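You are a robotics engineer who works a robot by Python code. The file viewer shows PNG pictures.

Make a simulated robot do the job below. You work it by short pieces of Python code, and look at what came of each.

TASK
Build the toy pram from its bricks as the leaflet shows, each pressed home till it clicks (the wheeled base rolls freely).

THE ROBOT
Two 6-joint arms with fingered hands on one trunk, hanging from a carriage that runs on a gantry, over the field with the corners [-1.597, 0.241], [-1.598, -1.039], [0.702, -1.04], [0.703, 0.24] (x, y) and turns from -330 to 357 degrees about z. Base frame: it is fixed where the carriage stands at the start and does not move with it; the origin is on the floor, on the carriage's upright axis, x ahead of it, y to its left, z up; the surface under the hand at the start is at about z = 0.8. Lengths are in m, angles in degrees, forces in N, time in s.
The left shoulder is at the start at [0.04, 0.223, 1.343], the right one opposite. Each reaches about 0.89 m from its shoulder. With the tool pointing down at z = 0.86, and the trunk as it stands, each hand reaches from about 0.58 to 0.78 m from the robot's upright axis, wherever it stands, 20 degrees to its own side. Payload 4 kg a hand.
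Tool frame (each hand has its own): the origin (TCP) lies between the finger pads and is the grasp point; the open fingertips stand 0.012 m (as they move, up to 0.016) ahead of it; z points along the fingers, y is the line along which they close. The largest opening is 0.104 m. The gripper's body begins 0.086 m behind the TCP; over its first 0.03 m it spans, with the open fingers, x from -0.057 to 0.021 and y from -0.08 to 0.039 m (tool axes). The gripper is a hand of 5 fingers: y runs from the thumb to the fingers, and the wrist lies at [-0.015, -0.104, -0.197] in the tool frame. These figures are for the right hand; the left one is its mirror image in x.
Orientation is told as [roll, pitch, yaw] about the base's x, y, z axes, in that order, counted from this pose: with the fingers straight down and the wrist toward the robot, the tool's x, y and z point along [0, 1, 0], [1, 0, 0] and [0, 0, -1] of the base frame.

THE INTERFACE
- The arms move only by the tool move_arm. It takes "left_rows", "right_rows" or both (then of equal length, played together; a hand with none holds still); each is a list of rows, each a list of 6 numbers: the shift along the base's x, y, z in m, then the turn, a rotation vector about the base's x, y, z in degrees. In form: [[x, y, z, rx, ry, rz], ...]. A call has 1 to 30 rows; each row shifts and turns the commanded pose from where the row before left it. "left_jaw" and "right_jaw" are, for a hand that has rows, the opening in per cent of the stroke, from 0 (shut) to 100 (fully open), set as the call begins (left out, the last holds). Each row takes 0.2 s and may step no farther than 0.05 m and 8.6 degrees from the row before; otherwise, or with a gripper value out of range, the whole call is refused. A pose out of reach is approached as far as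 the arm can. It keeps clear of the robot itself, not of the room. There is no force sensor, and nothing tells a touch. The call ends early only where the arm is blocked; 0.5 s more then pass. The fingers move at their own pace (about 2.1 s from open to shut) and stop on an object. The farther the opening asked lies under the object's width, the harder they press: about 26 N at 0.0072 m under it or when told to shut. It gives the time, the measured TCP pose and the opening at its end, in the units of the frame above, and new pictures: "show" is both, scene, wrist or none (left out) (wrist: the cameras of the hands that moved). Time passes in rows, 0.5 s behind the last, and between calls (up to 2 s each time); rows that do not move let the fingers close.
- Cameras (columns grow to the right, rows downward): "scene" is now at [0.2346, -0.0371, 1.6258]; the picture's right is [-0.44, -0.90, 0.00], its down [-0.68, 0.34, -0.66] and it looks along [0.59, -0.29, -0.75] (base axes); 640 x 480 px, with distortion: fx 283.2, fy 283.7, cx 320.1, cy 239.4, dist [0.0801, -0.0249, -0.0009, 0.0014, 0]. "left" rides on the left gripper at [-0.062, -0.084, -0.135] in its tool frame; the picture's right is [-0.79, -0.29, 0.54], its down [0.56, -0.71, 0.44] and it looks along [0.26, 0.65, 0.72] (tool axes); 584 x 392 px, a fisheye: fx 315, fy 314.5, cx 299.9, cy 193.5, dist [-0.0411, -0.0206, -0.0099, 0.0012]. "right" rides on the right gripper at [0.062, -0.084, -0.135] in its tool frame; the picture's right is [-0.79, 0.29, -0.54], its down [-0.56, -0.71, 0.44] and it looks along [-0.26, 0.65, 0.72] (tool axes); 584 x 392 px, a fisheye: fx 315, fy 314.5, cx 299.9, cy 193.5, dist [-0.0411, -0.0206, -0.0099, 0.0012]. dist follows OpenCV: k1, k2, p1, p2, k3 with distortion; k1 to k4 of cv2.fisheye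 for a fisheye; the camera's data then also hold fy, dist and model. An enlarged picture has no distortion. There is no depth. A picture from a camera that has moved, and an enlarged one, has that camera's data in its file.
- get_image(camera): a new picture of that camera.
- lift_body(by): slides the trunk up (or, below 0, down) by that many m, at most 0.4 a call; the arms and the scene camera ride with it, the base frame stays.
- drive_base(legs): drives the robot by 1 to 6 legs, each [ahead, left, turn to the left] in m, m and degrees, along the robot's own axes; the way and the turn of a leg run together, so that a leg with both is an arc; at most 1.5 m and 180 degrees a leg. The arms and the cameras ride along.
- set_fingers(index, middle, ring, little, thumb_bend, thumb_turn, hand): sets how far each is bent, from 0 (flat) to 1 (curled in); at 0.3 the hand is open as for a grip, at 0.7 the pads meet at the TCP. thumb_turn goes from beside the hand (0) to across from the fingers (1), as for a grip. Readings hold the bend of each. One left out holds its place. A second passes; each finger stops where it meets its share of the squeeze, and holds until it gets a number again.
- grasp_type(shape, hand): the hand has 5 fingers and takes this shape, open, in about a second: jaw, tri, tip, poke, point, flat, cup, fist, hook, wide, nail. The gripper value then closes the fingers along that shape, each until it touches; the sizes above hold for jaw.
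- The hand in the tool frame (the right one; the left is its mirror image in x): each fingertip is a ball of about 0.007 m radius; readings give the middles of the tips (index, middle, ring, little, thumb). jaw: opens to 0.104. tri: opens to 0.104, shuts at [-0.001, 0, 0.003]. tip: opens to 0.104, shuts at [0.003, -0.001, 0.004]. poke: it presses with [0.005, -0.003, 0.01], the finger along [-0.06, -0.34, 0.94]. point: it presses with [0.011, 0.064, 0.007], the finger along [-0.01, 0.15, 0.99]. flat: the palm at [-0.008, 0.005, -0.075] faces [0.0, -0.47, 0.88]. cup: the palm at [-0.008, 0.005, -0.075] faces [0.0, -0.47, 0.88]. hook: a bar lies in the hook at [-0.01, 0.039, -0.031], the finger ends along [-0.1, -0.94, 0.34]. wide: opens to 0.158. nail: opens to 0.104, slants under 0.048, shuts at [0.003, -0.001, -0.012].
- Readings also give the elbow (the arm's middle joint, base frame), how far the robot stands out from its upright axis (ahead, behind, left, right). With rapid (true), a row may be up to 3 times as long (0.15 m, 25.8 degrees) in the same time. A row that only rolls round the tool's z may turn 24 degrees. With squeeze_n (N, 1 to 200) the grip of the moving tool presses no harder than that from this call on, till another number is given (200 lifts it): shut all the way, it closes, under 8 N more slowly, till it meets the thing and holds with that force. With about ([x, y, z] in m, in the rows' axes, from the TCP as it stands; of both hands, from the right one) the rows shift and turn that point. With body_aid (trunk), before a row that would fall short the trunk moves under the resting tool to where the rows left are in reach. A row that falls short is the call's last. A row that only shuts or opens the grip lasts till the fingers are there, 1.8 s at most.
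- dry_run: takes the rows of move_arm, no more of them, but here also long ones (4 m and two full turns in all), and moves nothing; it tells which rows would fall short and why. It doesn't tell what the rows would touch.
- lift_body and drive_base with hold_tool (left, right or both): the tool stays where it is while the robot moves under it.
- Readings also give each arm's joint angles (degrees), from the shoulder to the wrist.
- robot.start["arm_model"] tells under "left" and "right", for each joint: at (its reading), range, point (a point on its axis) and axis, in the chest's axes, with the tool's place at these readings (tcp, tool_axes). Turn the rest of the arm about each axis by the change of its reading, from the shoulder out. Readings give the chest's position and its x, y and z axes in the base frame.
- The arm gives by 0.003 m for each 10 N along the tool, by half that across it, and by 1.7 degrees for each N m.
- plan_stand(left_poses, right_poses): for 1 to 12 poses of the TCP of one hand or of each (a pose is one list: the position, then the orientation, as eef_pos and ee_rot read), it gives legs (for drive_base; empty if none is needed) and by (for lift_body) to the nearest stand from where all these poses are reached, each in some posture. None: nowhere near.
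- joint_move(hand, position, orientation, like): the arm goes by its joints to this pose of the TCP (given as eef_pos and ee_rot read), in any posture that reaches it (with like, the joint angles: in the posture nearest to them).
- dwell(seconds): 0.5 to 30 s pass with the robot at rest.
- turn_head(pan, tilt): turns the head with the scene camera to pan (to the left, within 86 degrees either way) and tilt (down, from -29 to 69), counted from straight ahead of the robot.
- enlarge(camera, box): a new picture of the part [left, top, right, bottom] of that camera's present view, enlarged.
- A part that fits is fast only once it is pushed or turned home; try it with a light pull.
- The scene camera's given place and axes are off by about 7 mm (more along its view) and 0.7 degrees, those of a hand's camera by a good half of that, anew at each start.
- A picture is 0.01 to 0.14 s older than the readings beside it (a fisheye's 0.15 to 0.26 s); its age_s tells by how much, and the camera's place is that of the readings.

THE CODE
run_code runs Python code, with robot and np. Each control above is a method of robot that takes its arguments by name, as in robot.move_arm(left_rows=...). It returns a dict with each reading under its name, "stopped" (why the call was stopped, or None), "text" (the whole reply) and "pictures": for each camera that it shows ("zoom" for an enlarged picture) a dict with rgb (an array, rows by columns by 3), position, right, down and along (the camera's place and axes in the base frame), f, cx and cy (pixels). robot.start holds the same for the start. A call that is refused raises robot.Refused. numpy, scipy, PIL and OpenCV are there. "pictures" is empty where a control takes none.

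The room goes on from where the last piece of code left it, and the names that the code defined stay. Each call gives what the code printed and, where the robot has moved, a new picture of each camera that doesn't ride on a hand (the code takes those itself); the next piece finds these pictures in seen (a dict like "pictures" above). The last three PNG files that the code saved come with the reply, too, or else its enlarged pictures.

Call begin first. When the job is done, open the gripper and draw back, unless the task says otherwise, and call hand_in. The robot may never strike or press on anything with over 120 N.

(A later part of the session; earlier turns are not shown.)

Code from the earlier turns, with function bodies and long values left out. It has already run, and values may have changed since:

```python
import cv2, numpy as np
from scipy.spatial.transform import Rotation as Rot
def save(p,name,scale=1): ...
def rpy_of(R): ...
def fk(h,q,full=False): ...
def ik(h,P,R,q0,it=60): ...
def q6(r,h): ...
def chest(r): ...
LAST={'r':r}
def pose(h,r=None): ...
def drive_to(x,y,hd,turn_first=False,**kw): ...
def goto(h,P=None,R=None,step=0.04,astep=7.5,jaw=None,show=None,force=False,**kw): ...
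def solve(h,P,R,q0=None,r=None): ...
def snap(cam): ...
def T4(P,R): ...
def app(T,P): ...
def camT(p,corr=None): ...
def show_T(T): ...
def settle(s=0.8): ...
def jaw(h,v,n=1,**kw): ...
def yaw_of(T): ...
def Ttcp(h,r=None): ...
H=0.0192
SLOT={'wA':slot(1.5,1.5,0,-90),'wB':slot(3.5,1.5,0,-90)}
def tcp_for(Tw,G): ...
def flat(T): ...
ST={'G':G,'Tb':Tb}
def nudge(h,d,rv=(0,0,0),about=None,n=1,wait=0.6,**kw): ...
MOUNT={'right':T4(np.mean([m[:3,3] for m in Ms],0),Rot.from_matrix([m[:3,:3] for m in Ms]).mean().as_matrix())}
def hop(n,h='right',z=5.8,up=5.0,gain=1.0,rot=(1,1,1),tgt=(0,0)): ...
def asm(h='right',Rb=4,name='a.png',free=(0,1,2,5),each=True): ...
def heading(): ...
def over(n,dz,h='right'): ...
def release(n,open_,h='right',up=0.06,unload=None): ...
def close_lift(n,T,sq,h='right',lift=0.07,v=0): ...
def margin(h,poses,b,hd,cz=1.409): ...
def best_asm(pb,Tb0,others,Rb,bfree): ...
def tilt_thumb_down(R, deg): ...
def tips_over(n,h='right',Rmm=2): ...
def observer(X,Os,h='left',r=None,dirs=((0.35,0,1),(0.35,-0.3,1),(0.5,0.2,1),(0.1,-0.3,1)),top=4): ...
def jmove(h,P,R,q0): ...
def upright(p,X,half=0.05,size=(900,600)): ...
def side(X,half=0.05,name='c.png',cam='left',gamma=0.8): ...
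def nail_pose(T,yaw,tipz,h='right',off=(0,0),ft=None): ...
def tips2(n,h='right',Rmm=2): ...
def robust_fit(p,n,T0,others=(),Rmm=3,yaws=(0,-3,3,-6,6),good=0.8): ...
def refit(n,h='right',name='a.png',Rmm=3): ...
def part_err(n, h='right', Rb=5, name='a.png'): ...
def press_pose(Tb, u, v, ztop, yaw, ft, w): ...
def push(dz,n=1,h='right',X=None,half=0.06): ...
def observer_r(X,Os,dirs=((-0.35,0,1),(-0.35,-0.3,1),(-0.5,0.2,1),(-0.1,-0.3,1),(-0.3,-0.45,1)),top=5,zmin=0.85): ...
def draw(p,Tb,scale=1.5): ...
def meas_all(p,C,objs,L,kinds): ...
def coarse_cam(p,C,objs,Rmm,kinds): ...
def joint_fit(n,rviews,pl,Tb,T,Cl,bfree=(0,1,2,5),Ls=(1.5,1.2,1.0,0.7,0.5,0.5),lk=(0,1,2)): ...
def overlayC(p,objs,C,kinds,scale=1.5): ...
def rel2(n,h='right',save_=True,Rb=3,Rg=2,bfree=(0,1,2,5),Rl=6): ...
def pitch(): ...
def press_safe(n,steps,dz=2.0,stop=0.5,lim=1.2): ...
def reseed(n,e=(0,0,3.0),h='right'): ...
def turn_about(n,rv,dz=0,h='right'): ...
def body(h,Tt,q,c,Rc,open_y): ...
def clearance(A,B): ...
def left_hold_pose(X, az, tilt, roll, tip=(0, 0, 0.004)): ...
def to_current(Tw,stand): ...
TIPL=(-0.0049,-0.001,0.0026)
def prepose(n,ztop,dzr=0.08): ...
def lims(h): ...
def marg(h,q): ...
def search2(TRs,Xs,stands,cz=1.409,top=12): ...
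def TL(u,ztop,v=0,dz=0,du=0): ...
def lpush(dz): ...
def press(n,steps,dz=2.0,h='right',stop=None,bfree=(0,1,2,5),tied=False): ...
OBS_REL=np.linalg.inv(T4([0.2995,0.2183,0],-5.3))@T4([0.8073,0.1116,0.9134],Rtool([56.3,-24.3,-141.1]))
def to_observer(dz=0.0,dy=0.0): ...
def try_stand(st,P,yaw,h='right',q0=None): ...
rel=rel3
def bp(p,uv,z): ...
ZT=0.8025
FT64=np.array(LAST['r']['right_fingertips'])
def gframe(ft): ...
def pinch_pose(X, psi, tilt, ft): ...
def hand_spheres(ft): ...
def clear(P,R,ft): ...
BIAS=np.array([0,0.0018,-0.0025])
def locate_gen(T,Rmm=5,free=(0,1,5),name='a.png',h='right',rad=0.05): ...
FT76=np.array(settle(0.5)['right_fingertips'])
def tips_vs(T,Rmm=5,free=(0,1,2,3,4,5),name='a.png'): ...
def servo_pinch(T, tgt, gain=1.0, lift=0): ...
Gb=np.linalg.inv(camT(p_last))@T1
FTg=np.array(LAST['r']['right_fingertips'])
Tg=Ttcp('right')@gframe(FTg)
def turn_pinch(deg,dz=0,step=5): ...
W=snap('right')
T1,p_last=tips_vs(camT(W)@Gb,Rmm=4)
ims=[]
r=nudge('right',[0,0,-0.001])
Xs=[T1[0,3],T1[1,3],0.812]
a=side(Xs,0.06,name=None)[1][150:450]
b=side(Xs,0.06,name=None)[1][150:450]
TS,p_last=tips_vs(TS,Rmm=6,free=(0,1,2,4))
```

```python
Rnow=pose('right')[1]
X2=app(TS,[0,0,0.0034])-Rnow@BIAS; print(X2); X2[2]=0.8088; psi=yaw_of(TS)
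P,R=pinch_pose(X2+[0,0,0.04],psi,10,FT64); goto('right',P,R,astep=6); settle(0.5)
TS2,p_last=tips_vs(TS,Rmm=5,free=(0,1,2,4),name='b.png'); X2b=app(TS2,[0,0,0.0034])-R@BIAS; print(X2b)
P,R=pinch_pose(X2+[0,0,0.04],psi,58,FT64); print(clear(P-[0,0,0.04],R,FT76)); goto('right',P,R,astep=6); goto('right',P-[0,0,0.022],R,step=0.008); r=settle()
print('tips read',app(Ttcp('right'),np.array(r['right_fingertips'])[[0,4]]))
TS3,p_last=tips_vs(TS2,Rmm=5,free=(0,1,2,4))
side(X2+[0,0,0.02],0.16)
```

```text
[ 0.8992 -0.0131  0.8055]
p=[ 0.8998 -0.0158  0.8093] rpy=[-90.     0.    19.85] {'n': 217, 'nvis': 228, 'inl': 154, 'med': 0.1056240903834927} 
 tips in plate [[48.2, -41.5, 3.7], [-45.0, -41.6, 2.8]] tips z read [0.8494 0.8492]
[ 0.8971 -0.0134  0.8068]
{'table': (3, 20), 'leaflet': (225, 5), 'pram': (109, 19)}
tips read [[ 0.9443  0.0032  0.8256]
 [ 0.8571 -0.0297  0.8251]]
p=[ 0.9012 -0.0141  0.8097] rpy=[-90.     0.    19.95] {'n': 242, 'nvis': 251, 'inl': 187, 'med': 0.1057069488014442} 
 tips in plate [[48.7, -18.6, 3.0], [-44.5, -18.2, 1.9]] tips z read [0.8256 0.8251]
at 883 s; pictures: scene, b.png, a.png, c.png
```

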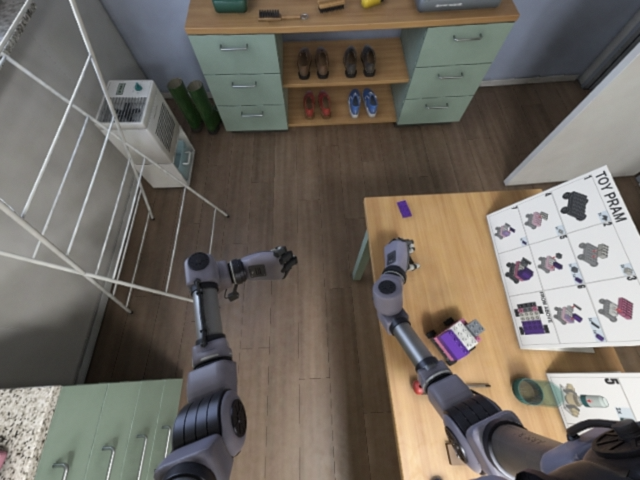

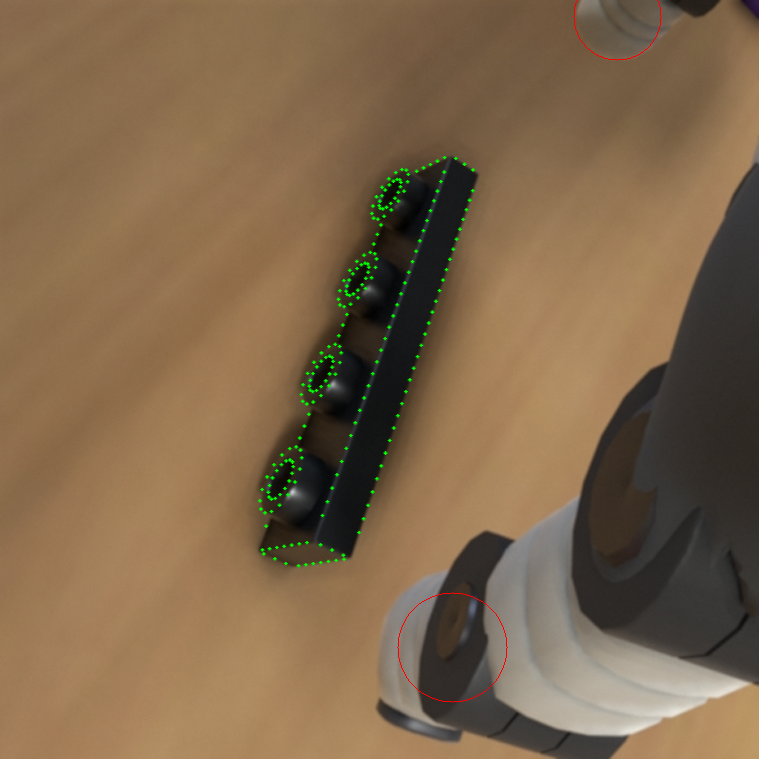

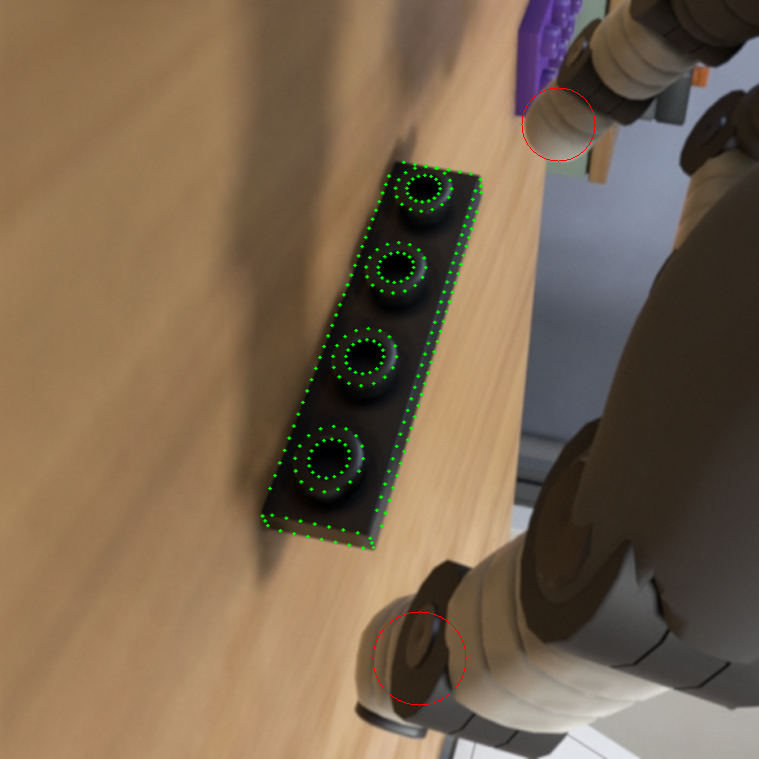

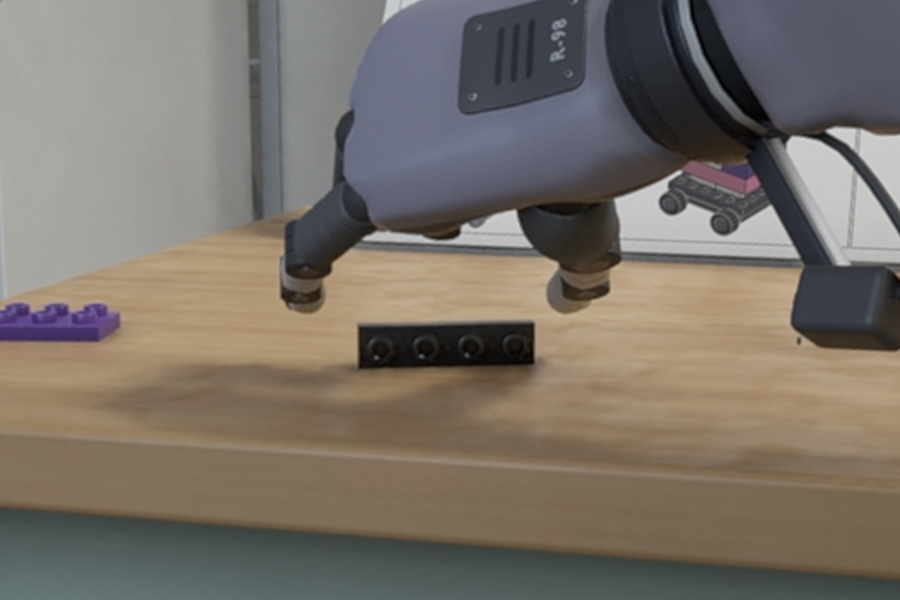

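```python
r=jaw('right',72,3); settle(0.5)
TS3,p_last=tips_vs(TS3,Rmm=2,free=(0,1,2,4),name=None)
servo_pinch(TS3,(-1.0,-6,3.3)); TS3,p_last=tips_vs(TS3,Rmm=3,free=(0,1,2,4),name=None)
servo_pinch(TS3,(-1.0,-1.8,3.3),gain=0.9); TS3,p_last=tips_vs(TS3,Rmm=3,free=(0,1,2,4))
tr=app(Ttcp('right'),np.array(LAST['r']['right_fingertips'])[[0,4]]); yp=np.array([-np.sin(np.radians(psi)),np.cos(np.radians(psi)),0]); print('lateral vs earlier views',((tr-X2)@yp*1000).round(1),((tr-X2b)@yp*1000).round(1))
side(X2+[0,0,0.005],0.06)
```

```text
p=[ 0.901  -0.014   0.8097] rpy=[-90.     0.    19.89] {'n': 241, 'nvis': 251, 'inl': 192, 'med': 0.10445819447793633} 
 tips in plate [[45.7, -19.3, 2.6], [-42.1, -18.6, 2.5]] tips z read [0.8263 0.8256]
moved [ -2.9  -0.2 -12.9] [-0.15  0.42 -0.06]
p=[ 0.901  -0.014   0.8092] rpy=[-90.     0.    20.14] {'n': 244, 'nvis': 251, 'inl': 194, 'med': 0.09859506270625035} 
 tips in plate [[43.8, -6.3, 2.8], [-44.0, -6.3, 2.9]] tips z read [0.813  0.8131]
moved [-0.9  0.1 -4. ] [-0.    0.    0.11]
p=[ 0.9009 -0.0143  0.8088] rpy=[-90.    -0.    20.17] {'n': 238, 'nvis': 250, 'inl': 187, 'med': 0.08836845384348964} 
 tips in plate [[42.6, -2.5, 3.1], [-45.2, -2.5, 3.3]] tips z read [0.8094 0.8095]
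lateral vs earlier views [-0.7 -0.3] [-1.2 -0.8]
at 888 s; pictures: scene, a.png, c.png
```

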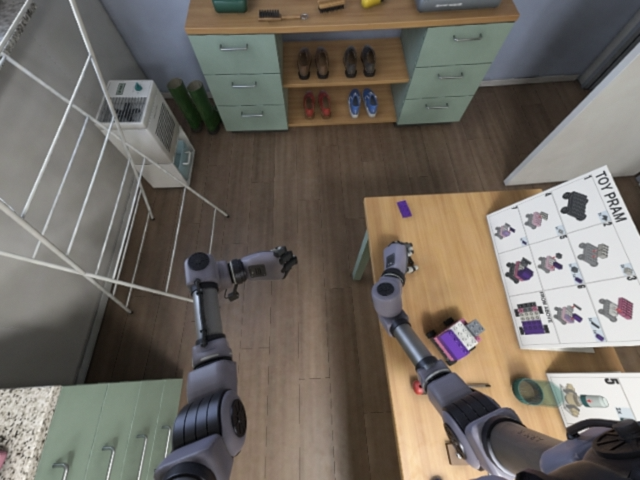

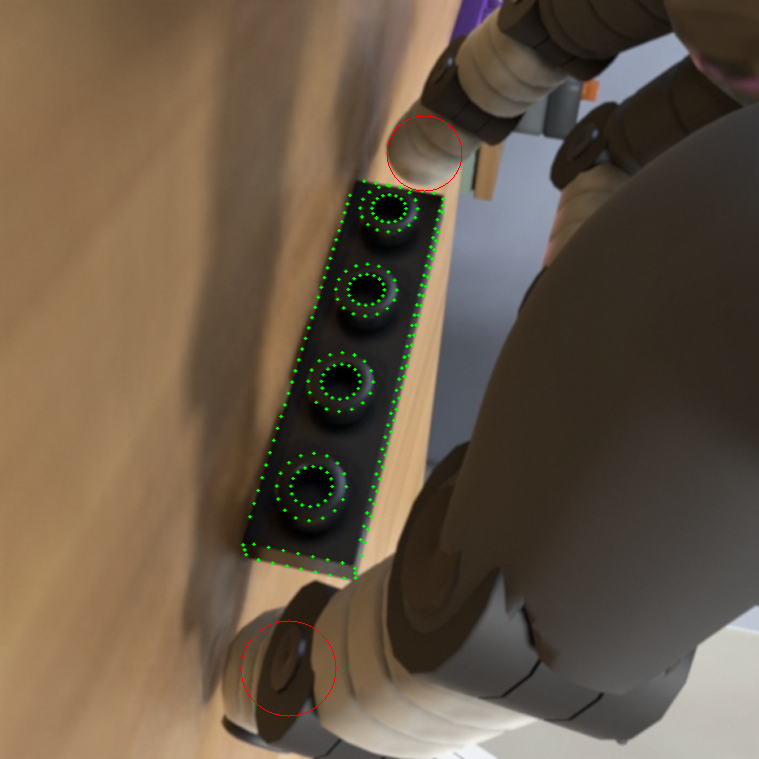

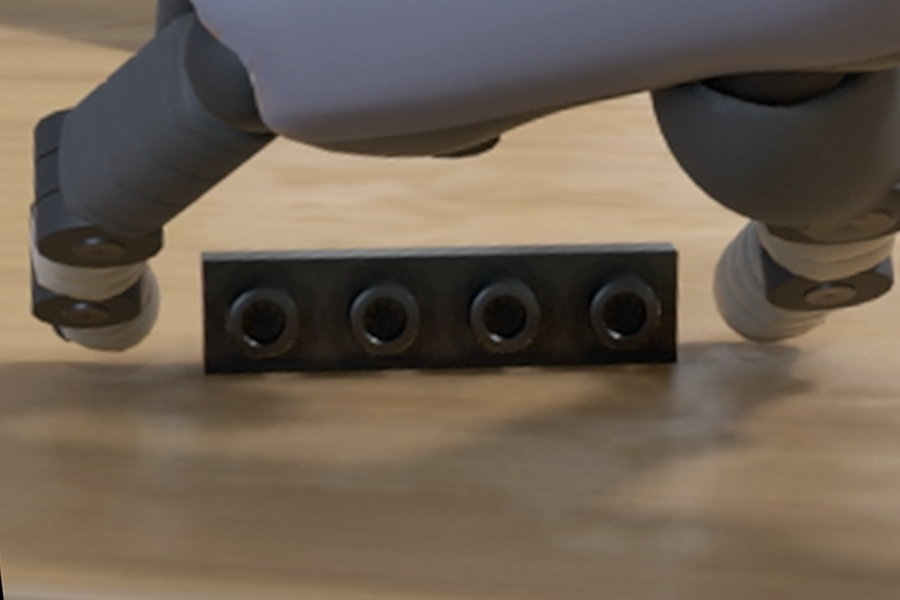

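```python
nudge('right',[0,0,-0.0013]); TS3,p_last=tips_vs(TS3,Rmm=2,free=(0,1,2,4),name=None)
r=jaw('right',0,1,squeeze_n=5); r=settle(0.6); print(r['right_grip_width'],np.array(r['right_fingertips'])[[0,4]]*1000)
T1,p_last=tips_vs(TS3,Rmm=3,name=None); Gb=np.linalg.inv(camT(p_last))@T1
nudge('right',[0,0,0.007],n=3); W=snap('right'); W['cam']='right'
T1,p_last=tips_vs(camT(W)@Gb,Rmm=3); Gb=np.linalg.inv(camT(p_last))@T1
print(LAST['r']['right_grip_width'],np.array(LAST['r']['right_fingertips'])[[0,4]]*1000)
side(X2+[0,0,0.005],0.06)
```

```text
p=[ 0.9014 -0.0145  0.8093] rpy=[-90.    -0.    20.22] {'n': 233, 'nvis': 250, 'inl': 178, 'med': 0.10600894804120164} 
 tips in plate [[41.5, -1.4, 3.4], [-46.3, -1.4, 3.7]] tips z read [0.8085 0.8086]
0.0621 [[  9.5  33.4   4.6]
 [ -0.4 -40.5   2.7]]
p=[ 0.8987 -0.0155  0.8096] rpy=[-89.27   0.34  20.46] {'n': 220, 'nvis': 251, 'inl': 171, 'med': 0.08727436398356533} 
 tips in plate [[35.3, -0.1, 3.2], [-39.3, -1.5, 2.9]] tips z read [0.8071 0.8091]
p=[ 0.9006 -0.0156  0.8144] rpy=[-90.96   0.44  21.49] {'n': 223, 'nvis': 251, 'inl': 175, 'med': 0.09706016210548363} 
 tips in plate [[34.4, -0.2, 4.0], [-40.2, -1.4, 5.1]] tips z read [0.8134 0.8154]
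0.0619 [[  9.5  33.4   4.6]
 [ -0.4 -40.5   2.7]]
at 893 s; pictures: scene, a.png, c.png
```

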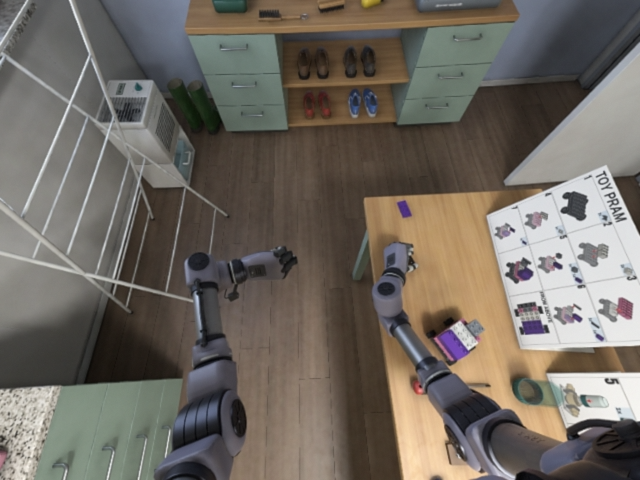

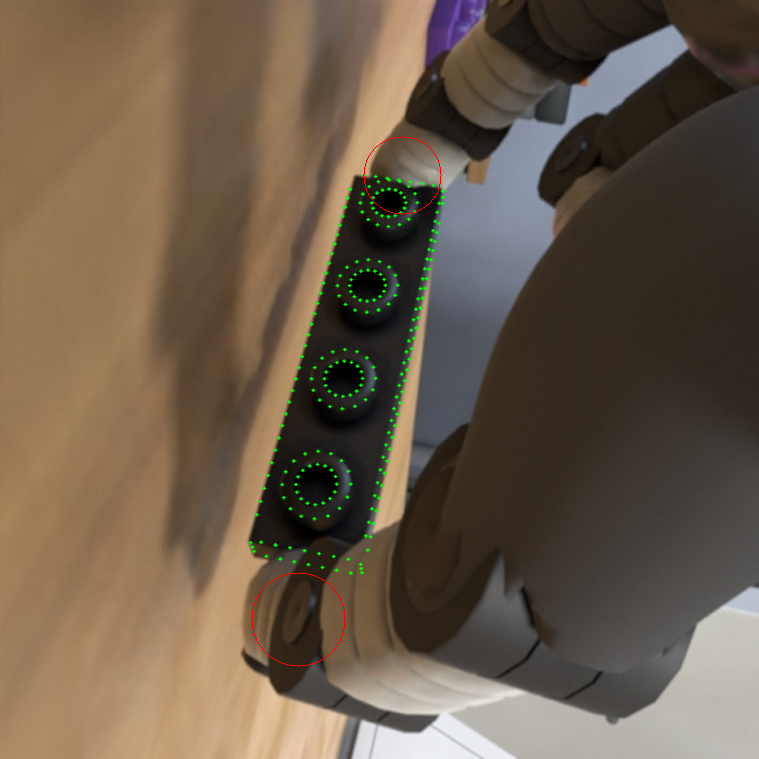

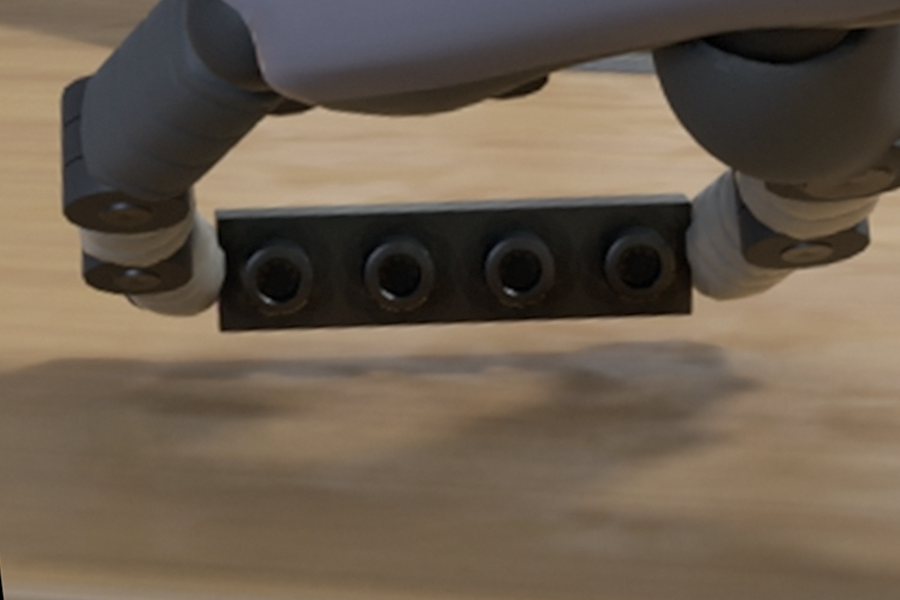

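```python
nudge('right',[0,0,0.014],n=3,wait=0)
turn_pinch(45); turn_pinch(45); r=settle(0.5)
print(r['right_ee_rot'],r['right_grip_width'],np.array(r['right_fingertips'])[[0,4]]*1000,q6(r,'right'))
W=snap('right'); W['cam']='right'
T1,p_last=tips_vs(camT(W)@Gb,Rmm=4); ST['Gc']=np.linalg.inv(camT(p_last))@T1
side(T1[:3,3],0.06)
```

```text
to [-12.4  -1.7  14.7] {'table': (39, 2), 'leaflet': (234, 5), 'pram': (119, 19)}
to [32.2  3.8 15.9] {'table': (34, 2), 'leaflet': (157, 19), 'pram': (135, 19)}
[31.9, 3.9, 15.8] 0.0612 [[  8.7  34.4   3.4]
 [ -0.6 -39.9   3.4]] [ -4.9  36.3  79.   75.5 -46.5 -10.2]
p=[ 0.8958 -0.0145  0.8302] rpy=[ 3.55  2.84 22.26] {'n': 198, 'nvis': 251, 'inl': 171, 'med': 0.07406584148129951} 
 tips in plate [[37.9, -1.7, 2.3], [-36.9, -1.5, -1.3]] tips z read [0.8282 0.8283]
at 899 s; pictures: scene, a.png, c.png
```

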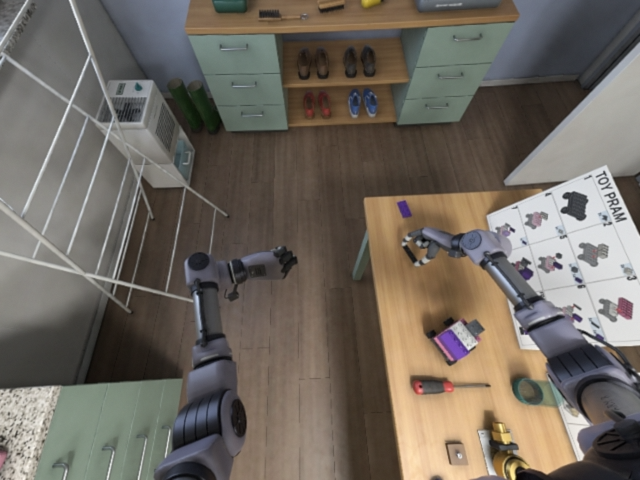

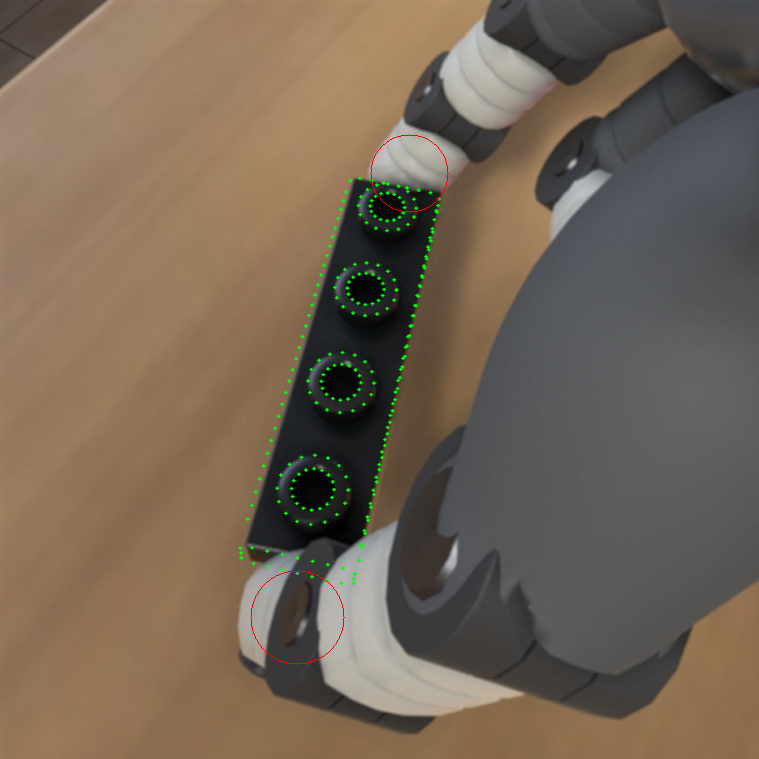

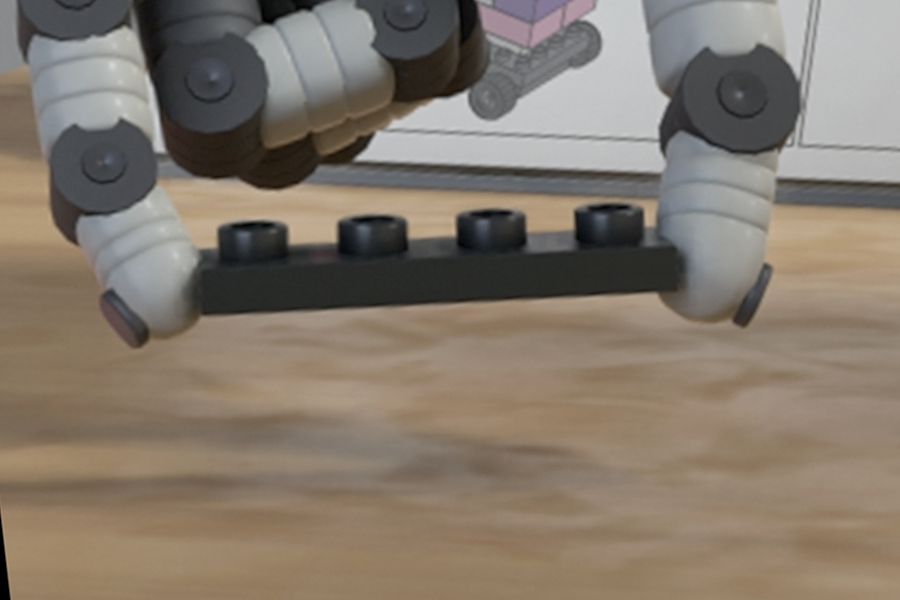

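```python
ST['Gc']=Gb.copy()   # in-hand pose from the constrained fit on the table
TSg=TS3.copy()
Tb=flat(ST['Tb']); G=MOUNT['right']@ST['Gc']
print('held',show_T(Ttcp('right')@G),'slot',show_T(Tb@SLOT['black']))
def rposes(dzs):
    out=[]
    for dz in dzs:
        Tt=Tb@SLOT['black']; Tt[2,3]+=dz; out.append(tcp_for(Tt,G))
    return out
RP=rposes((0.07,0,-0.01)); ft=np.array(LAST['r']['right_fingertips'])
Tb_=ST['Tb']; print(RP[1][0],rpy_of(RP[1][1]),clear(*RP[1],ft))
def TL2(u,ztop,hd,v=0,dz=0,du=0): return left_hold_pose(app(ST['Tb'],[u+du,v,0.0064+ztop+dz-0.0024]),-87+(hd+35.3),60,-42,TIPL)
def marginL(poses,b,hd,cz=1.409):
    Rc=Rot.from_euler('z',hd,degrees=True).as_matrix(); c=np.array([b[0],b[1],cz]); lo,hi=lims('left'); m=1e9; Q=[]; q=q6(LAST['r'],'left').copy()
    for T in poses:
        q,e=ik('left',Rc.T@(T[:3,3]-c),Rc.T@T[:3,:3],q,120)
        if e>1e-3: return -1,None
        m=min(m,(q-lo).min(),(hi-q).min(),q[2]-35,abs(q[4])-15); Q.append(q.round(0))
    return m,Q
for hd in (-22,-26,-30,-34):
    for x in (0.13,0.17,0.21):
        b=(x,0.232); mr,Qr=margin('right',RP,b,hd)
        LP=[TL2(0.024,4*H+0.0045,hd,dz=0.05,du=0.05),TL2(0.024,4*H+0.0045,hd,dz=-0.005)]
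        ml,Ql=marginL(LP,b,hd); print(hd,x,round(mr,1),Qr and Qr[1],round(ml,1),Ql and Ql[1])
```

```text
held p=[ 0.9    -0.0142  0.8258] rpy=[-1.32  0.21 22.14] slot p=[ 0.6671 -0.128   0.8932] rpy=[ 0.    0.   29.13]
[ 0.6682 -0.1336  0.8961] [33.2391  3.8329 22.8784] {'table': (102, 2), 'leaflet': (72, 19), 'pram': (19, 2)}
-22 0.13 -1 None 2.9 [  30.   -9.   44.   87.  -70. -141.]
-22 0.17 -1 None 0.0 [  20.  -12.   60.   82.  -70. -135.]
-22 0.21 3.1 [ 40.   5.  43.  49. -83. -42.] -1 None
-26 0.13 -1 None 6.8 [  30.   -5.   45.   90.  -72. -140.]
-26 0.17 -1 None 4.1 [  20.   -8.   60.   85.  -72. -134.]
-26 0.21 -1 None 1.1 [  13.  -10.   71.   81.  -72. -132.]
-30 0.13 -1 None 10.7 [  30.   -1.   46.   92.  -75. -140.]
-30 0.17 -1 None 8.2 [  21.   -3.   61.   89.  -74. -134.]
-30 0.21 -1 None 5.3 [  13.   -6.   71.   85.  -73. -131.]
-34 0.13 -1 None 11.3 [  30.    3.   46.   95.  -78. -140.]
-34 0.17 -1 None 12.4 [  20.    1.   61.   92.  -76. -134.]
-34 0.21 -1 None 9.6 [  13.   -2.   72.   89.  -75. -131.]
at 899 s; pictures: none, as the robot has not moved
```

```python
def elbow_at(h,q,b,hd,cz=1.409):
    Rc=Rot.from_euler('z',hd,degrees=True).as_matrix(); return (fk(h,q,True)[2]@Rc.T+[b[0],b[1],cz])[2].round(2)
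for hd in (-28,-32,-36,-40):
    for x in (0.23,0.26,0.29):
        b=(x,0.232); mr,Qr=margin('right',RP,b,hd)
        LP=[TL2(0.024,4*H+0.0045,hd,dz=0.05,du=0.05),TL2(0.024,4*H+0.0045,hd,dz=-0.005)]
        ml,Ql=marginL(LP,b,hd); print(hd,x,round(mr,1),Qr and (Qr[1],elbow_at('right',Qr[1],b,hd)),round(ml,1),Ql and Ql[1])
```

```text
-28 0.23 -4.0 (array([ 44.,  -0.,  38.,  45., -83., -45.]), array([ 0.39, -0.11,  1.18])) 1.6 [  10.  -10.   75.   81.  -73. -130.]
-28 0.26 12.9 (array([ 35.,   1.,  54.,  46., -89., -41.]), array([ 0.38, -0.09,  1.14])) -1 None
-28 0.29 13.9 (array([ 28.,   3.,  64.,  48., -92., -38.]), array([ 0.38, -0.09,  1.12])) -1 None
-32 0.23 -1 None 5.9 [  10.   -6.   76.   85.  -74. -130.]
-32 0.26 4.9 (array([ 40.,  -3.,  44.,  43., -87., -44.]), array([ 0.39, -0.09,  1.17])) 3.3 [   5.   -8.   81.   82.  -74. -129.]
-32 0.29 10.3 (array([ 32.,  -1.,  57.,  44., -92., -41.]), array([ 0.39, -0.08,  1.13])) 0.5 [   1.  -11.   85.   79.  -75. -129.]
-36 0.23 -1 None 10.3 [  10.   -1.   76.   89.  -75. -129.]
-36 0.26 -1 None 7.7 [   6.   -4.   81.   86.  -75. -128.]
-36 0.29 5.7 (array([ 37.,  -5.,  49.,  41., -90., -45.]), array([ 0.4 , -0.08,  1.15])) 4.9 [   1.   -7.   86.   83.  -75. -128.]
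-40 0.23 -1 None 14.7 [  10.    3.   76.   93.  -76. -129.]
-40 0.26 -1 None 12.2 [   6.    1.   82.   91.  -76. -128.]
-40 0.29 -2.3 (array([ 43.,  -9.,  39.,  38., -87., -48.]), array([ 0.41, -0.09,  1.18])) 9.4 [   2.   -2.   86.   88.  -75. -128.]
at 899 s; pictures: none, as the robot has not moved
```

```python
def TL3(u,ztop,az,roll=-42,tilt=60,v=0,dz=0,du=0): return left_hold_pose(app(ST['Tb'],[u+du,v,0.0064+ztop+dz-0.0024]),az,tilt,roll,TIPL)
for hd,x in ((-30,0.28),(-32,0.29),(-34,0.30)):
    b=(x,0.232); mr,Qr=margin('right',RP,b,hd); print('stand',hd,x,round(mr,1))
    for az in (-87,-97,-107,-117):
        for roll in (-42,-25):
            LP=[TL3(0.024,4*H+0.0045,az,roll,dz=0.05,du=0.05),TL3(0.024,4*H+0.0045,az,roll,dz=-0.005)]
            ml,Ql=marginL(LP,b,hd); T=LP[1]; print('   ',az,roll,round(ml,1),Ql and Ql[1],'cam',app(T,[-0.062,-0.084,-0.135]).round(3),'wrist',app(T,[0.015,-0.104,-0.197]).round(3))
    for dx,dy in ((0.0,0.2),(-0.05,0.2),(0.03,0.22)):
        T=T4([b[0],b[1],0],hd)@T4([dx,dy,0],0)@OBS_REL; print('   obs',dx,dy,marginL([T],b,hd),T[:3,3].round(3),app(T,[-0.062,-0.084,-0.135]).round(3))
```

```text
stand -30 0.28 11.9
    -87 -42 0.5 [   6.  -11.   80.   79.  -79. -130.] cam [0.632 0.111 0.899] wrist [0.701 0.15  0.962]
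    -87 -25 1.1 [   3.  -11.   80.   86.  -71. -121.] cam [0.603 0.11  0.899] wrist [0.678 0.16  0.943]
    -97 -42 2.0 [  13.  -10.   70.   80.  -87. -131.] cam [0.662 0.108 0.899] wrist [0.736 0.135 0.962]
    -97 -25 2.9 [  10.   -9.   71.   87.  -80. -121.] cam [0.632 0.111 0.899] wrist [0.715 0.148 0.943]
    -107 -42 2.5 [  22.   -9.   58.   80.  -96. -135.] cam [0.69  0.1   0.899] wrist [0.768 0.113 0.962]
    -107 -25 3.7 [  18.   -8.   60.   87.  -89. -123.] cam [0.662 0.108 0.899] wrist [0.75  0.13  0.943]
    -117 -42 0.9 [  35.   -9.   36.   77. -102. -145.] cam [0.717 0.087 0.899] wrist [0.796 0.086 0.962]
    -117 -25 3.8 [  30.   -8.   41.   85.  -97. -130.] cam [0.69  0.1   0.899] wrist [0.781 0.106 0.943]
   obs 0.0 0.2 (np.float64(13.838954245525976), [array([  29.,   12.,   49.,   90., -100., -153.])]) [0.797 0.096 0.913] [0.844 0.259 0.9  ]
   obs -0.05 0.2 (np.float64(17.048744129138427), [array([  17.,   14.,   68.,   94.,  -98., -146.])]) [0.753 0.121 0.913] [0.801 0.284 0.9  ]
   obs 0.03 0.22 (-1, None) [0.833 0.098 0.913] [0.88  0.262 0.9  ]
stand -32 0.29 10.3
    -87 -42 1.3 [   3.  -10.   83.   80.  -77. -129.] cam [0.632 0.111 0.899] wrist [0.701 0.15  0.962]
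    -87 -25 1.8 [   0.  -10.   83.   87.  -69. -120.] cam [0.603 0.11  0.899] wrist [0.678 0.16  0.943]
    -97 -42 2.8 [  10.   -9.   75.   81.  -86. -130.] cam [0.662 0.108 0.899] wrist [0.736 0.135 0.962]
    -97 -25 3.7 [   7.   -8.   75.   88.  -78. -120.] cam [0.632 0.111 0.899] wrist [0.715 0.148 0.943]
    -107 -42 3.4 [  18.   -8.   64.   81.  -95. -133.] cam [0.69  0.1   0.899] wrist [0.768 0.113 0.962]
    -107 -25 4.6 [  15.   -7.   65.   88.  -88. -122.] cam [0.662 0.108 0.899] wrist [0.75  0.13  0.943]
    -117 -42 3.2 [  29.   -8.   47.   79. -102. -140.] cam [0.717 0.087 0.899] wrist [0.796 0.086 0.962]
    -117 -25 4.7 [  25.   -7.   50.   86.  -96. -126.] cam [0.69  0.1   0.899] wrist [0.781 0.106 0.943]
   obs 0.0 0.2 (np.float64(13.83895424552594), [array([  29.,   12.,   49.,   90., -100., -153.])]) [0.802 0.078 0.913] [0.855 0.24  0.9  ]
   obs -0.05 0.2 (np.float64(17.048744129138427), [array([  17.,   14.,   68.,   94.,  -98., -146.])]) [0.759 0.105 0.913] [0.812 0.266 0.9  ]
   obs 0.03 0.22 (-1, None) [0.838 0.079 0.913] [0.891 0.241 0.9  ]
stand -34 0.3 8.6
    -87 -42 2.0 [   1.  -10.   86.   80.  -76. -128.] cam [0.632 0.111 0.899] wrist [0.701 0.15  0.962]
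    -87 -25 2.5 [  -2.   -9.   86.   88.  -68. -120.] cam [0.603 0.11  0.899] wrist [0.678 0.16  0.943]
    -97 -42 3.7 [   8.   -8.   78.   82.  -85. -129.] cam [0.662 0.108 0.899] wrist [0.736 0.135 0.962]
    -97 -25 4.5 [   4.   -7.   79.   89.  -77. -120.] cam [0.632 0.111 0.899] wrist [0.715 0.148 0.943]
    -107 -42 4.4 [  15.   -7.   68.   82.  -94. -132.] cam [0.69  0.1   0.899] wrist [0.768 0.113 0.962]
    -107 -25 5.5 [  12.   -6.   70.   89.  -86. -120.] cam [0.662 0.108 0.899] wrist [0.75  0.13  0.943]
    -117 -42 4.2 [  24.   -7.   55.   80. -102. -137.] cam [0.717 0.087 0.899] wrist [0.796 0.086 0.962]
    -117 -25 5.7 [  20.   -6.   57.   87.  -95. -124.] cam [0.69  0.1   0.899] wrist [0.781 0.106 0.943]
   obs 0.0 0.2 (np.float64(13.838954245525947), [array([  29.,   12.,   49.,   90., -100., -153.])]) [0.806 0.06  0.913] [0.865 0.22  0.9  ]
   obs -0.05 0.2 (np.float64(17.048744129138427), [array([  17.,   14.,   68.,   94.,  -98., -146.])]) [0.765 0.088 0.913] [0.823 0.248 0.9  ]
   obs 0.03 0.22 (-1, None) [0.842 0.06  0.913] [0.901 0.22  0.9  ]
at 899 s; pictures: none, as the robot has not moved
```

```python
STAND3=(0.295,0.232,-34)
def to_obs(dx=-0.03,dy=0.2,dz=0.0):
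    c,Rc=chest(LAST['r']); Tl=T4([c[0],c[1],0],Rc)@T4([dx,dy,dz],0)@OBS_REL; goto('left',Tl[:3,3],Tl[:3,:3],step=0.03); settle(0.5)
Ph,Rh=RP[0]; Pm=np.array([0.80,-0.085,0.97])
print(margin('right',[(Pm,Rh)],(0.358,0.229),20),margin('right',[(Pm,Rh),(Ph,Rh)],(0.33,0.232),-7))
to_obs()
goto('right',pose('right')[0]+[0,0,0.14],step=0.015); goto('right',Pm,Rh,step=0.015,astep=4)
r=drive_to(0.33,0.230,-7,hold_tool='right'); print(r['robot x, y, heading'],r['stopped'],pose('right')[0],r['right_grip_width'],r['right_elbow'] if 'right_elbow' in r else '')
```

```text
(-1, None) (np.float64(27.669786958798497), [array([ 18.,  21.,  88.,  62., -87., -13.]), array([ -7.,  46., 107.,  84., -70., -11.])])
Traceback (most recent call last):
  File "code179", line 7, in <module>
    goto('right',pose('right')[0]+[0,0,0.14],step=0.015); goto('right',Pm,Rh,step=0.015,astep=4)
                                                          ~~~~^^^^^^^^^^^^^^^^^^^^^^^^^^^^^^^^^^
  File "code13", line 19, in goto
    if w>0.003 and not force: raise RuntimeError(f'unreachable {w:.4f} q={q}')
                              ^^^^^^^^^^^^^^^^^^^^^^^^^^^^^^^^^^^^^^^^^^^^^^^^
RuntimeError: unreachable 0.0962 q=[-53.9422 101.3247  91.6145 164.     -27.1224 -73.9053]
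at 904 s; pictures: scene
```

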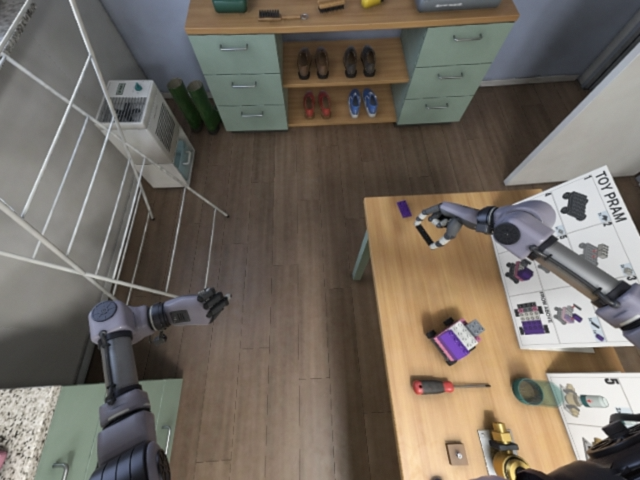

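```python
print(margin('right',[pose('right'),(np.array([0.74,-0.11,0.971]),Rh)],(0.36,0.23),-4),margin('right',[(np.array([0.74,-0.11,0.971]),Rh),(Ph,Rh)],(0.32,0.23),-18))
r=drive_to(0.36,0.230,-4,hold_tool='right'); print(r['robot x, y, heading'],r['stopped'],pose('right')[0],r['right_grip_width'])
goto('right',[0.74,-0.11,0.971],Rh,step=0.015,astep=4)
r=drive_to(0.32,0.230,-18,hold_tool='right'); print(r['robot x, y, heading'],r['stopped'],pose('right')[0],r['right_grip_width'])
goto('right',Ph,Rh,step=0.015,astep=4)
r=drive_to(*STAND3,hold_tool='right'); print(r['robot x, y, heading'],r['stopped'],pose('right')[0],r['right_grip_width'],pose('left')[0])
settle(); print(np.array(LAST['r']['right_fingertips'])[[0,4]]*1000,q6(LAST['r'],'right'))
asm(Rb=7,each=False,name='a.png'); side(app(ST['Tb'],[-0.02,0,0.07]),0.13)
```

```text
(np.float64(22.93394764818393), [array([ 22.,  11.,  85.,  48., -82.,  -6.]), array([ -4.,  42., 106.,  79., -72.,  -7.])]) (np.float64(19.1406782731531), [array([ 22.,  11.,  85.,  55., -96., -20.]), array([ 12.,  21.,  97.,  66., -93., -17.])])
[0.3575, 0.2276, -3.7] None [ 0.8997 -0.0168  0.9692] 0.0612
[0.3271, 0.2297, -17.9] None [ 0.7416 -0.1083  0.9706] 0.0612
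[0.2906, 0.2358, -34.5] None [ 0.6661 -0.1377  0.9685] 0.0612 [0.7696 0.0744 0.9138]
[[  8.7  34.4   3.4]
 [ -0.3 -40.    3.2]] [  32.4   -3.2   70.4   43.5 -101.6  -32.6]
asm p=[ 0.6409 -0.0821  0.8284] rpy=[  0.     0.   119.25] {'n': 1006, 'inl': 773, 'med': 0.105}
at 921 s; pictures: scene, a.png, c.png
```

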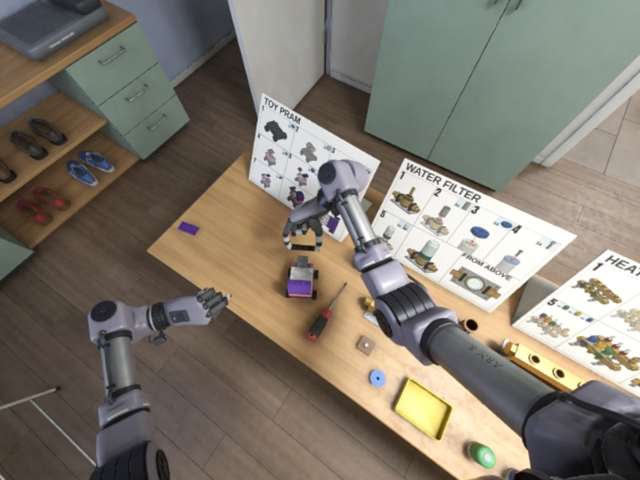

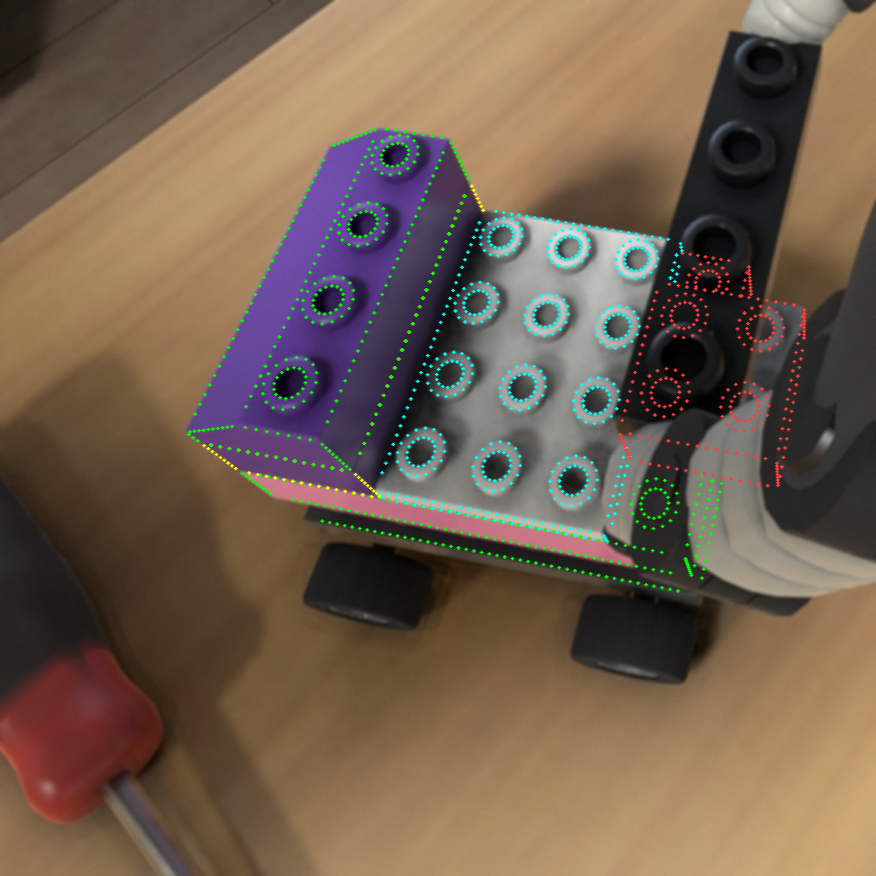

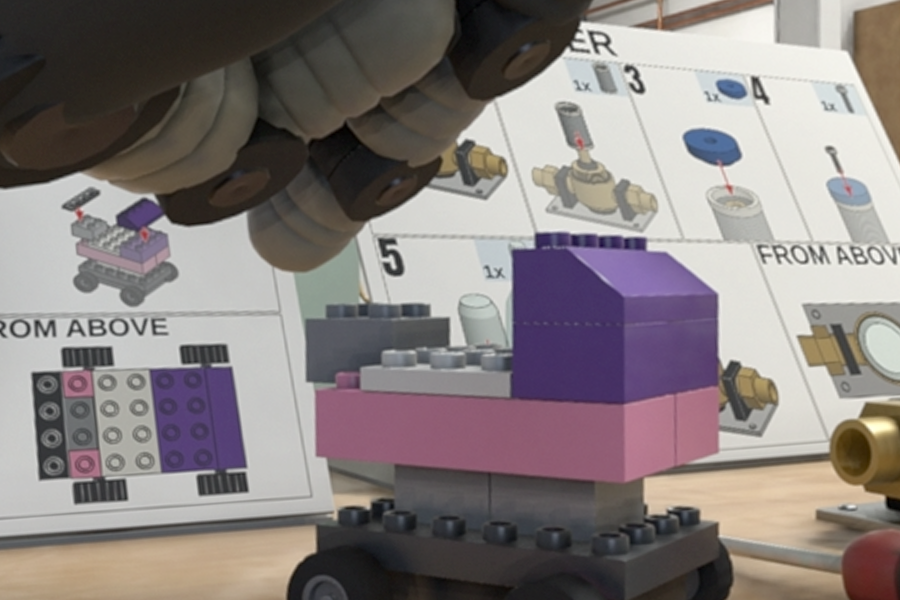

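```python
Tl=Ttcp('left'); cpos=app(Tl,[-0.062,-0.084,-0.135]); Tn=T4(cpos+[-0.035,0.01,0.006],0)@T4([0,0,0],17)@T4(-cpos,0)@Tl
print(solve('left',Tn[:3,3],Tn[:3,:3])[:2]); goto('left',Tn[:3,3],Tn[:3,:3],step=0.025); OBS3=Tn.copy()
over('black',0.04); asm(Rb=4,each=False,name=None)
Tt=ST['Tb']@SLOT['black']; Tt[2,3]+=0.016; P,R=tcp_for(Tt,MOUNT['right']@ST['Gc']); goto('right',P,R,step=0.008); settle()
ST.pop('zc',None); e=rel('black',Rb=3,Rg=1.6,Rl=8); e=rel('black',Rb=0,Rg=0)
```

```text
(array([   9.9324,   15.5444,   78.1378,   96.4373,  -79.5973, -140.2968]), np.float64(1.2148414471098186e-06))
asm p=[ 0.642  -0.0818  0.8279] rpy=[  0.    0.  119.2] {'n': 1042, 'inl': 750, 'med': 0.12}
err uvz=[-0.83  0.94 18.37] rot=[ 1.33 -4.45 -0.37] | in hand [ 4.3 -0.4  3.7] | base [ 0.6412 -0.08    0.8282] [  0.     0.   119.11] | ['160/210', '773/1092', '555/768']
err uvz=[-1.59  1.18 18.77] rot=[ 1.36 -0.78 -0.33] | in hand [ 3.8 -0.6  3. ] | base [ 0.6412 -0.0799  0.8281] [  0.     0.   119.12] | ['177/229', '750/1082', '588/804']
at 925 s; pictures: scene, a.png
```

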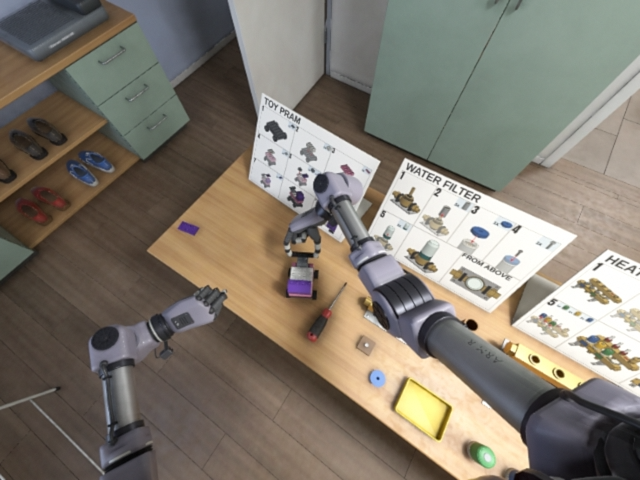

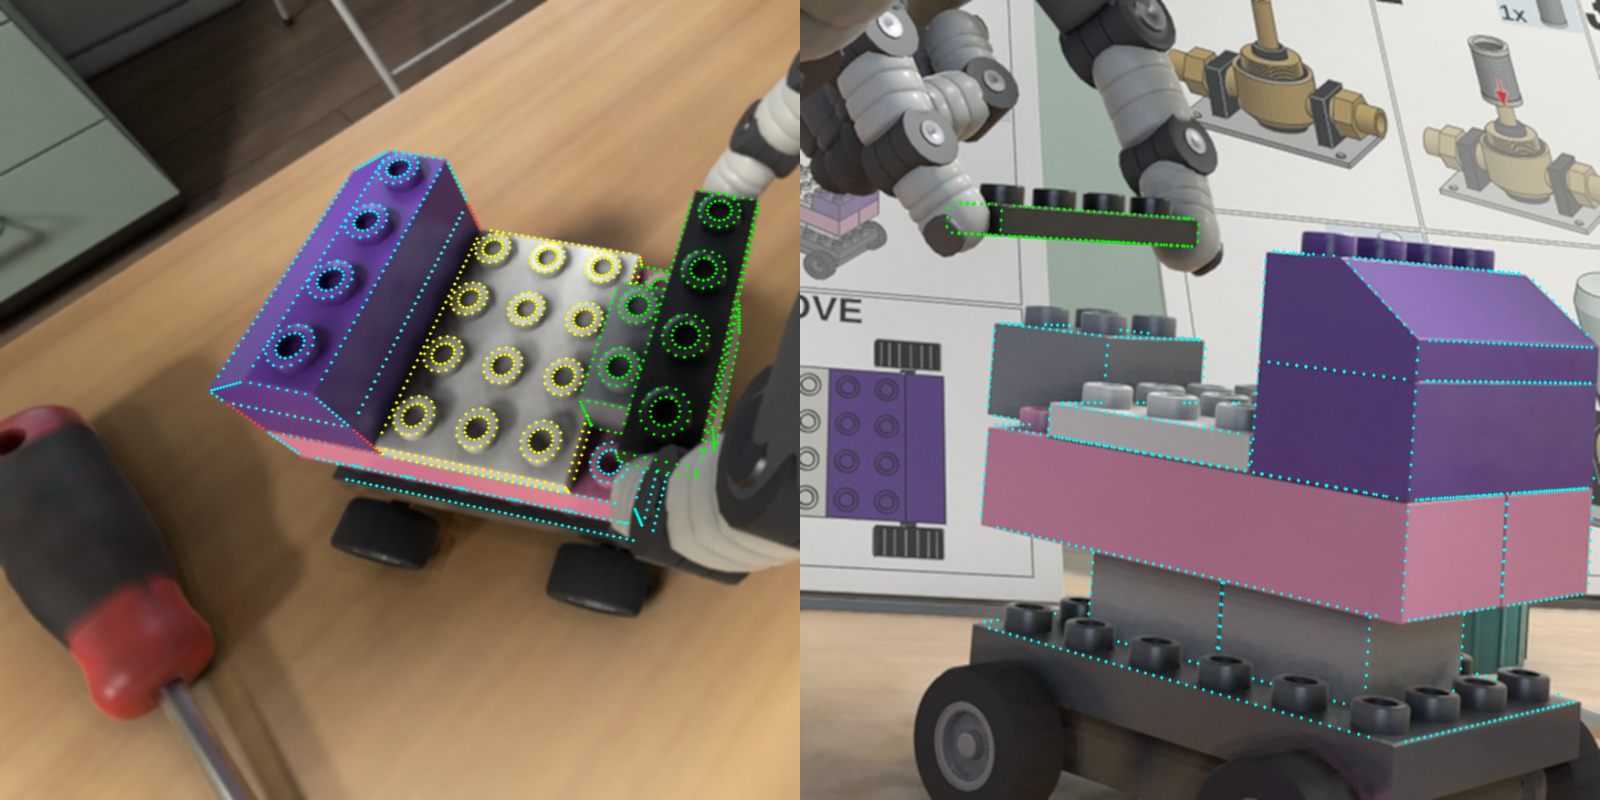

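```python
e=rel('black',Rb=0,Rg=0,save_=False)
hop('black',z=7,up=0,rot=(1,0.5,1)); e=rel('black',Rb=3,Rg=0); e=rel('black',Rb=0,Rg=0)
X=app(ST['Tb'],[-0.056,0,0.068]); side(X,0.045)
```

```text
err uvz=[-1.62  1.18 18.79] rot=[ 1.32 -0.69 -0.28] | in hand [ 3.8 -0.5  3. ] | base [ 0.6412 -0.0799  0.8281] [  0.     0.   119.11] | ['177/227', '745/1078', '594/805']
err uvz=[ 0.13 -1.69  6.61] rot=[ 0.06 -3.16 -0.48] | in hand [ 4.2 -0.3  3.8] | base [ 0.6409 -0.0808  0.8277] [  0.     0.   119.22] | ['162/217', '754/1108', '581/800']
err uvz=[-0.15 -1.5   6.85] rot=[ 0.22 -2.6  -0.31] | in hand [ 4.  -0.4  3.5] | base [ 0.6409 -0.0808  0.8276] [  0.     0.   119.22] | ['149/224', '745/1080', '587/792']
at 927 s; pictures: scene, a.png, c.png
```

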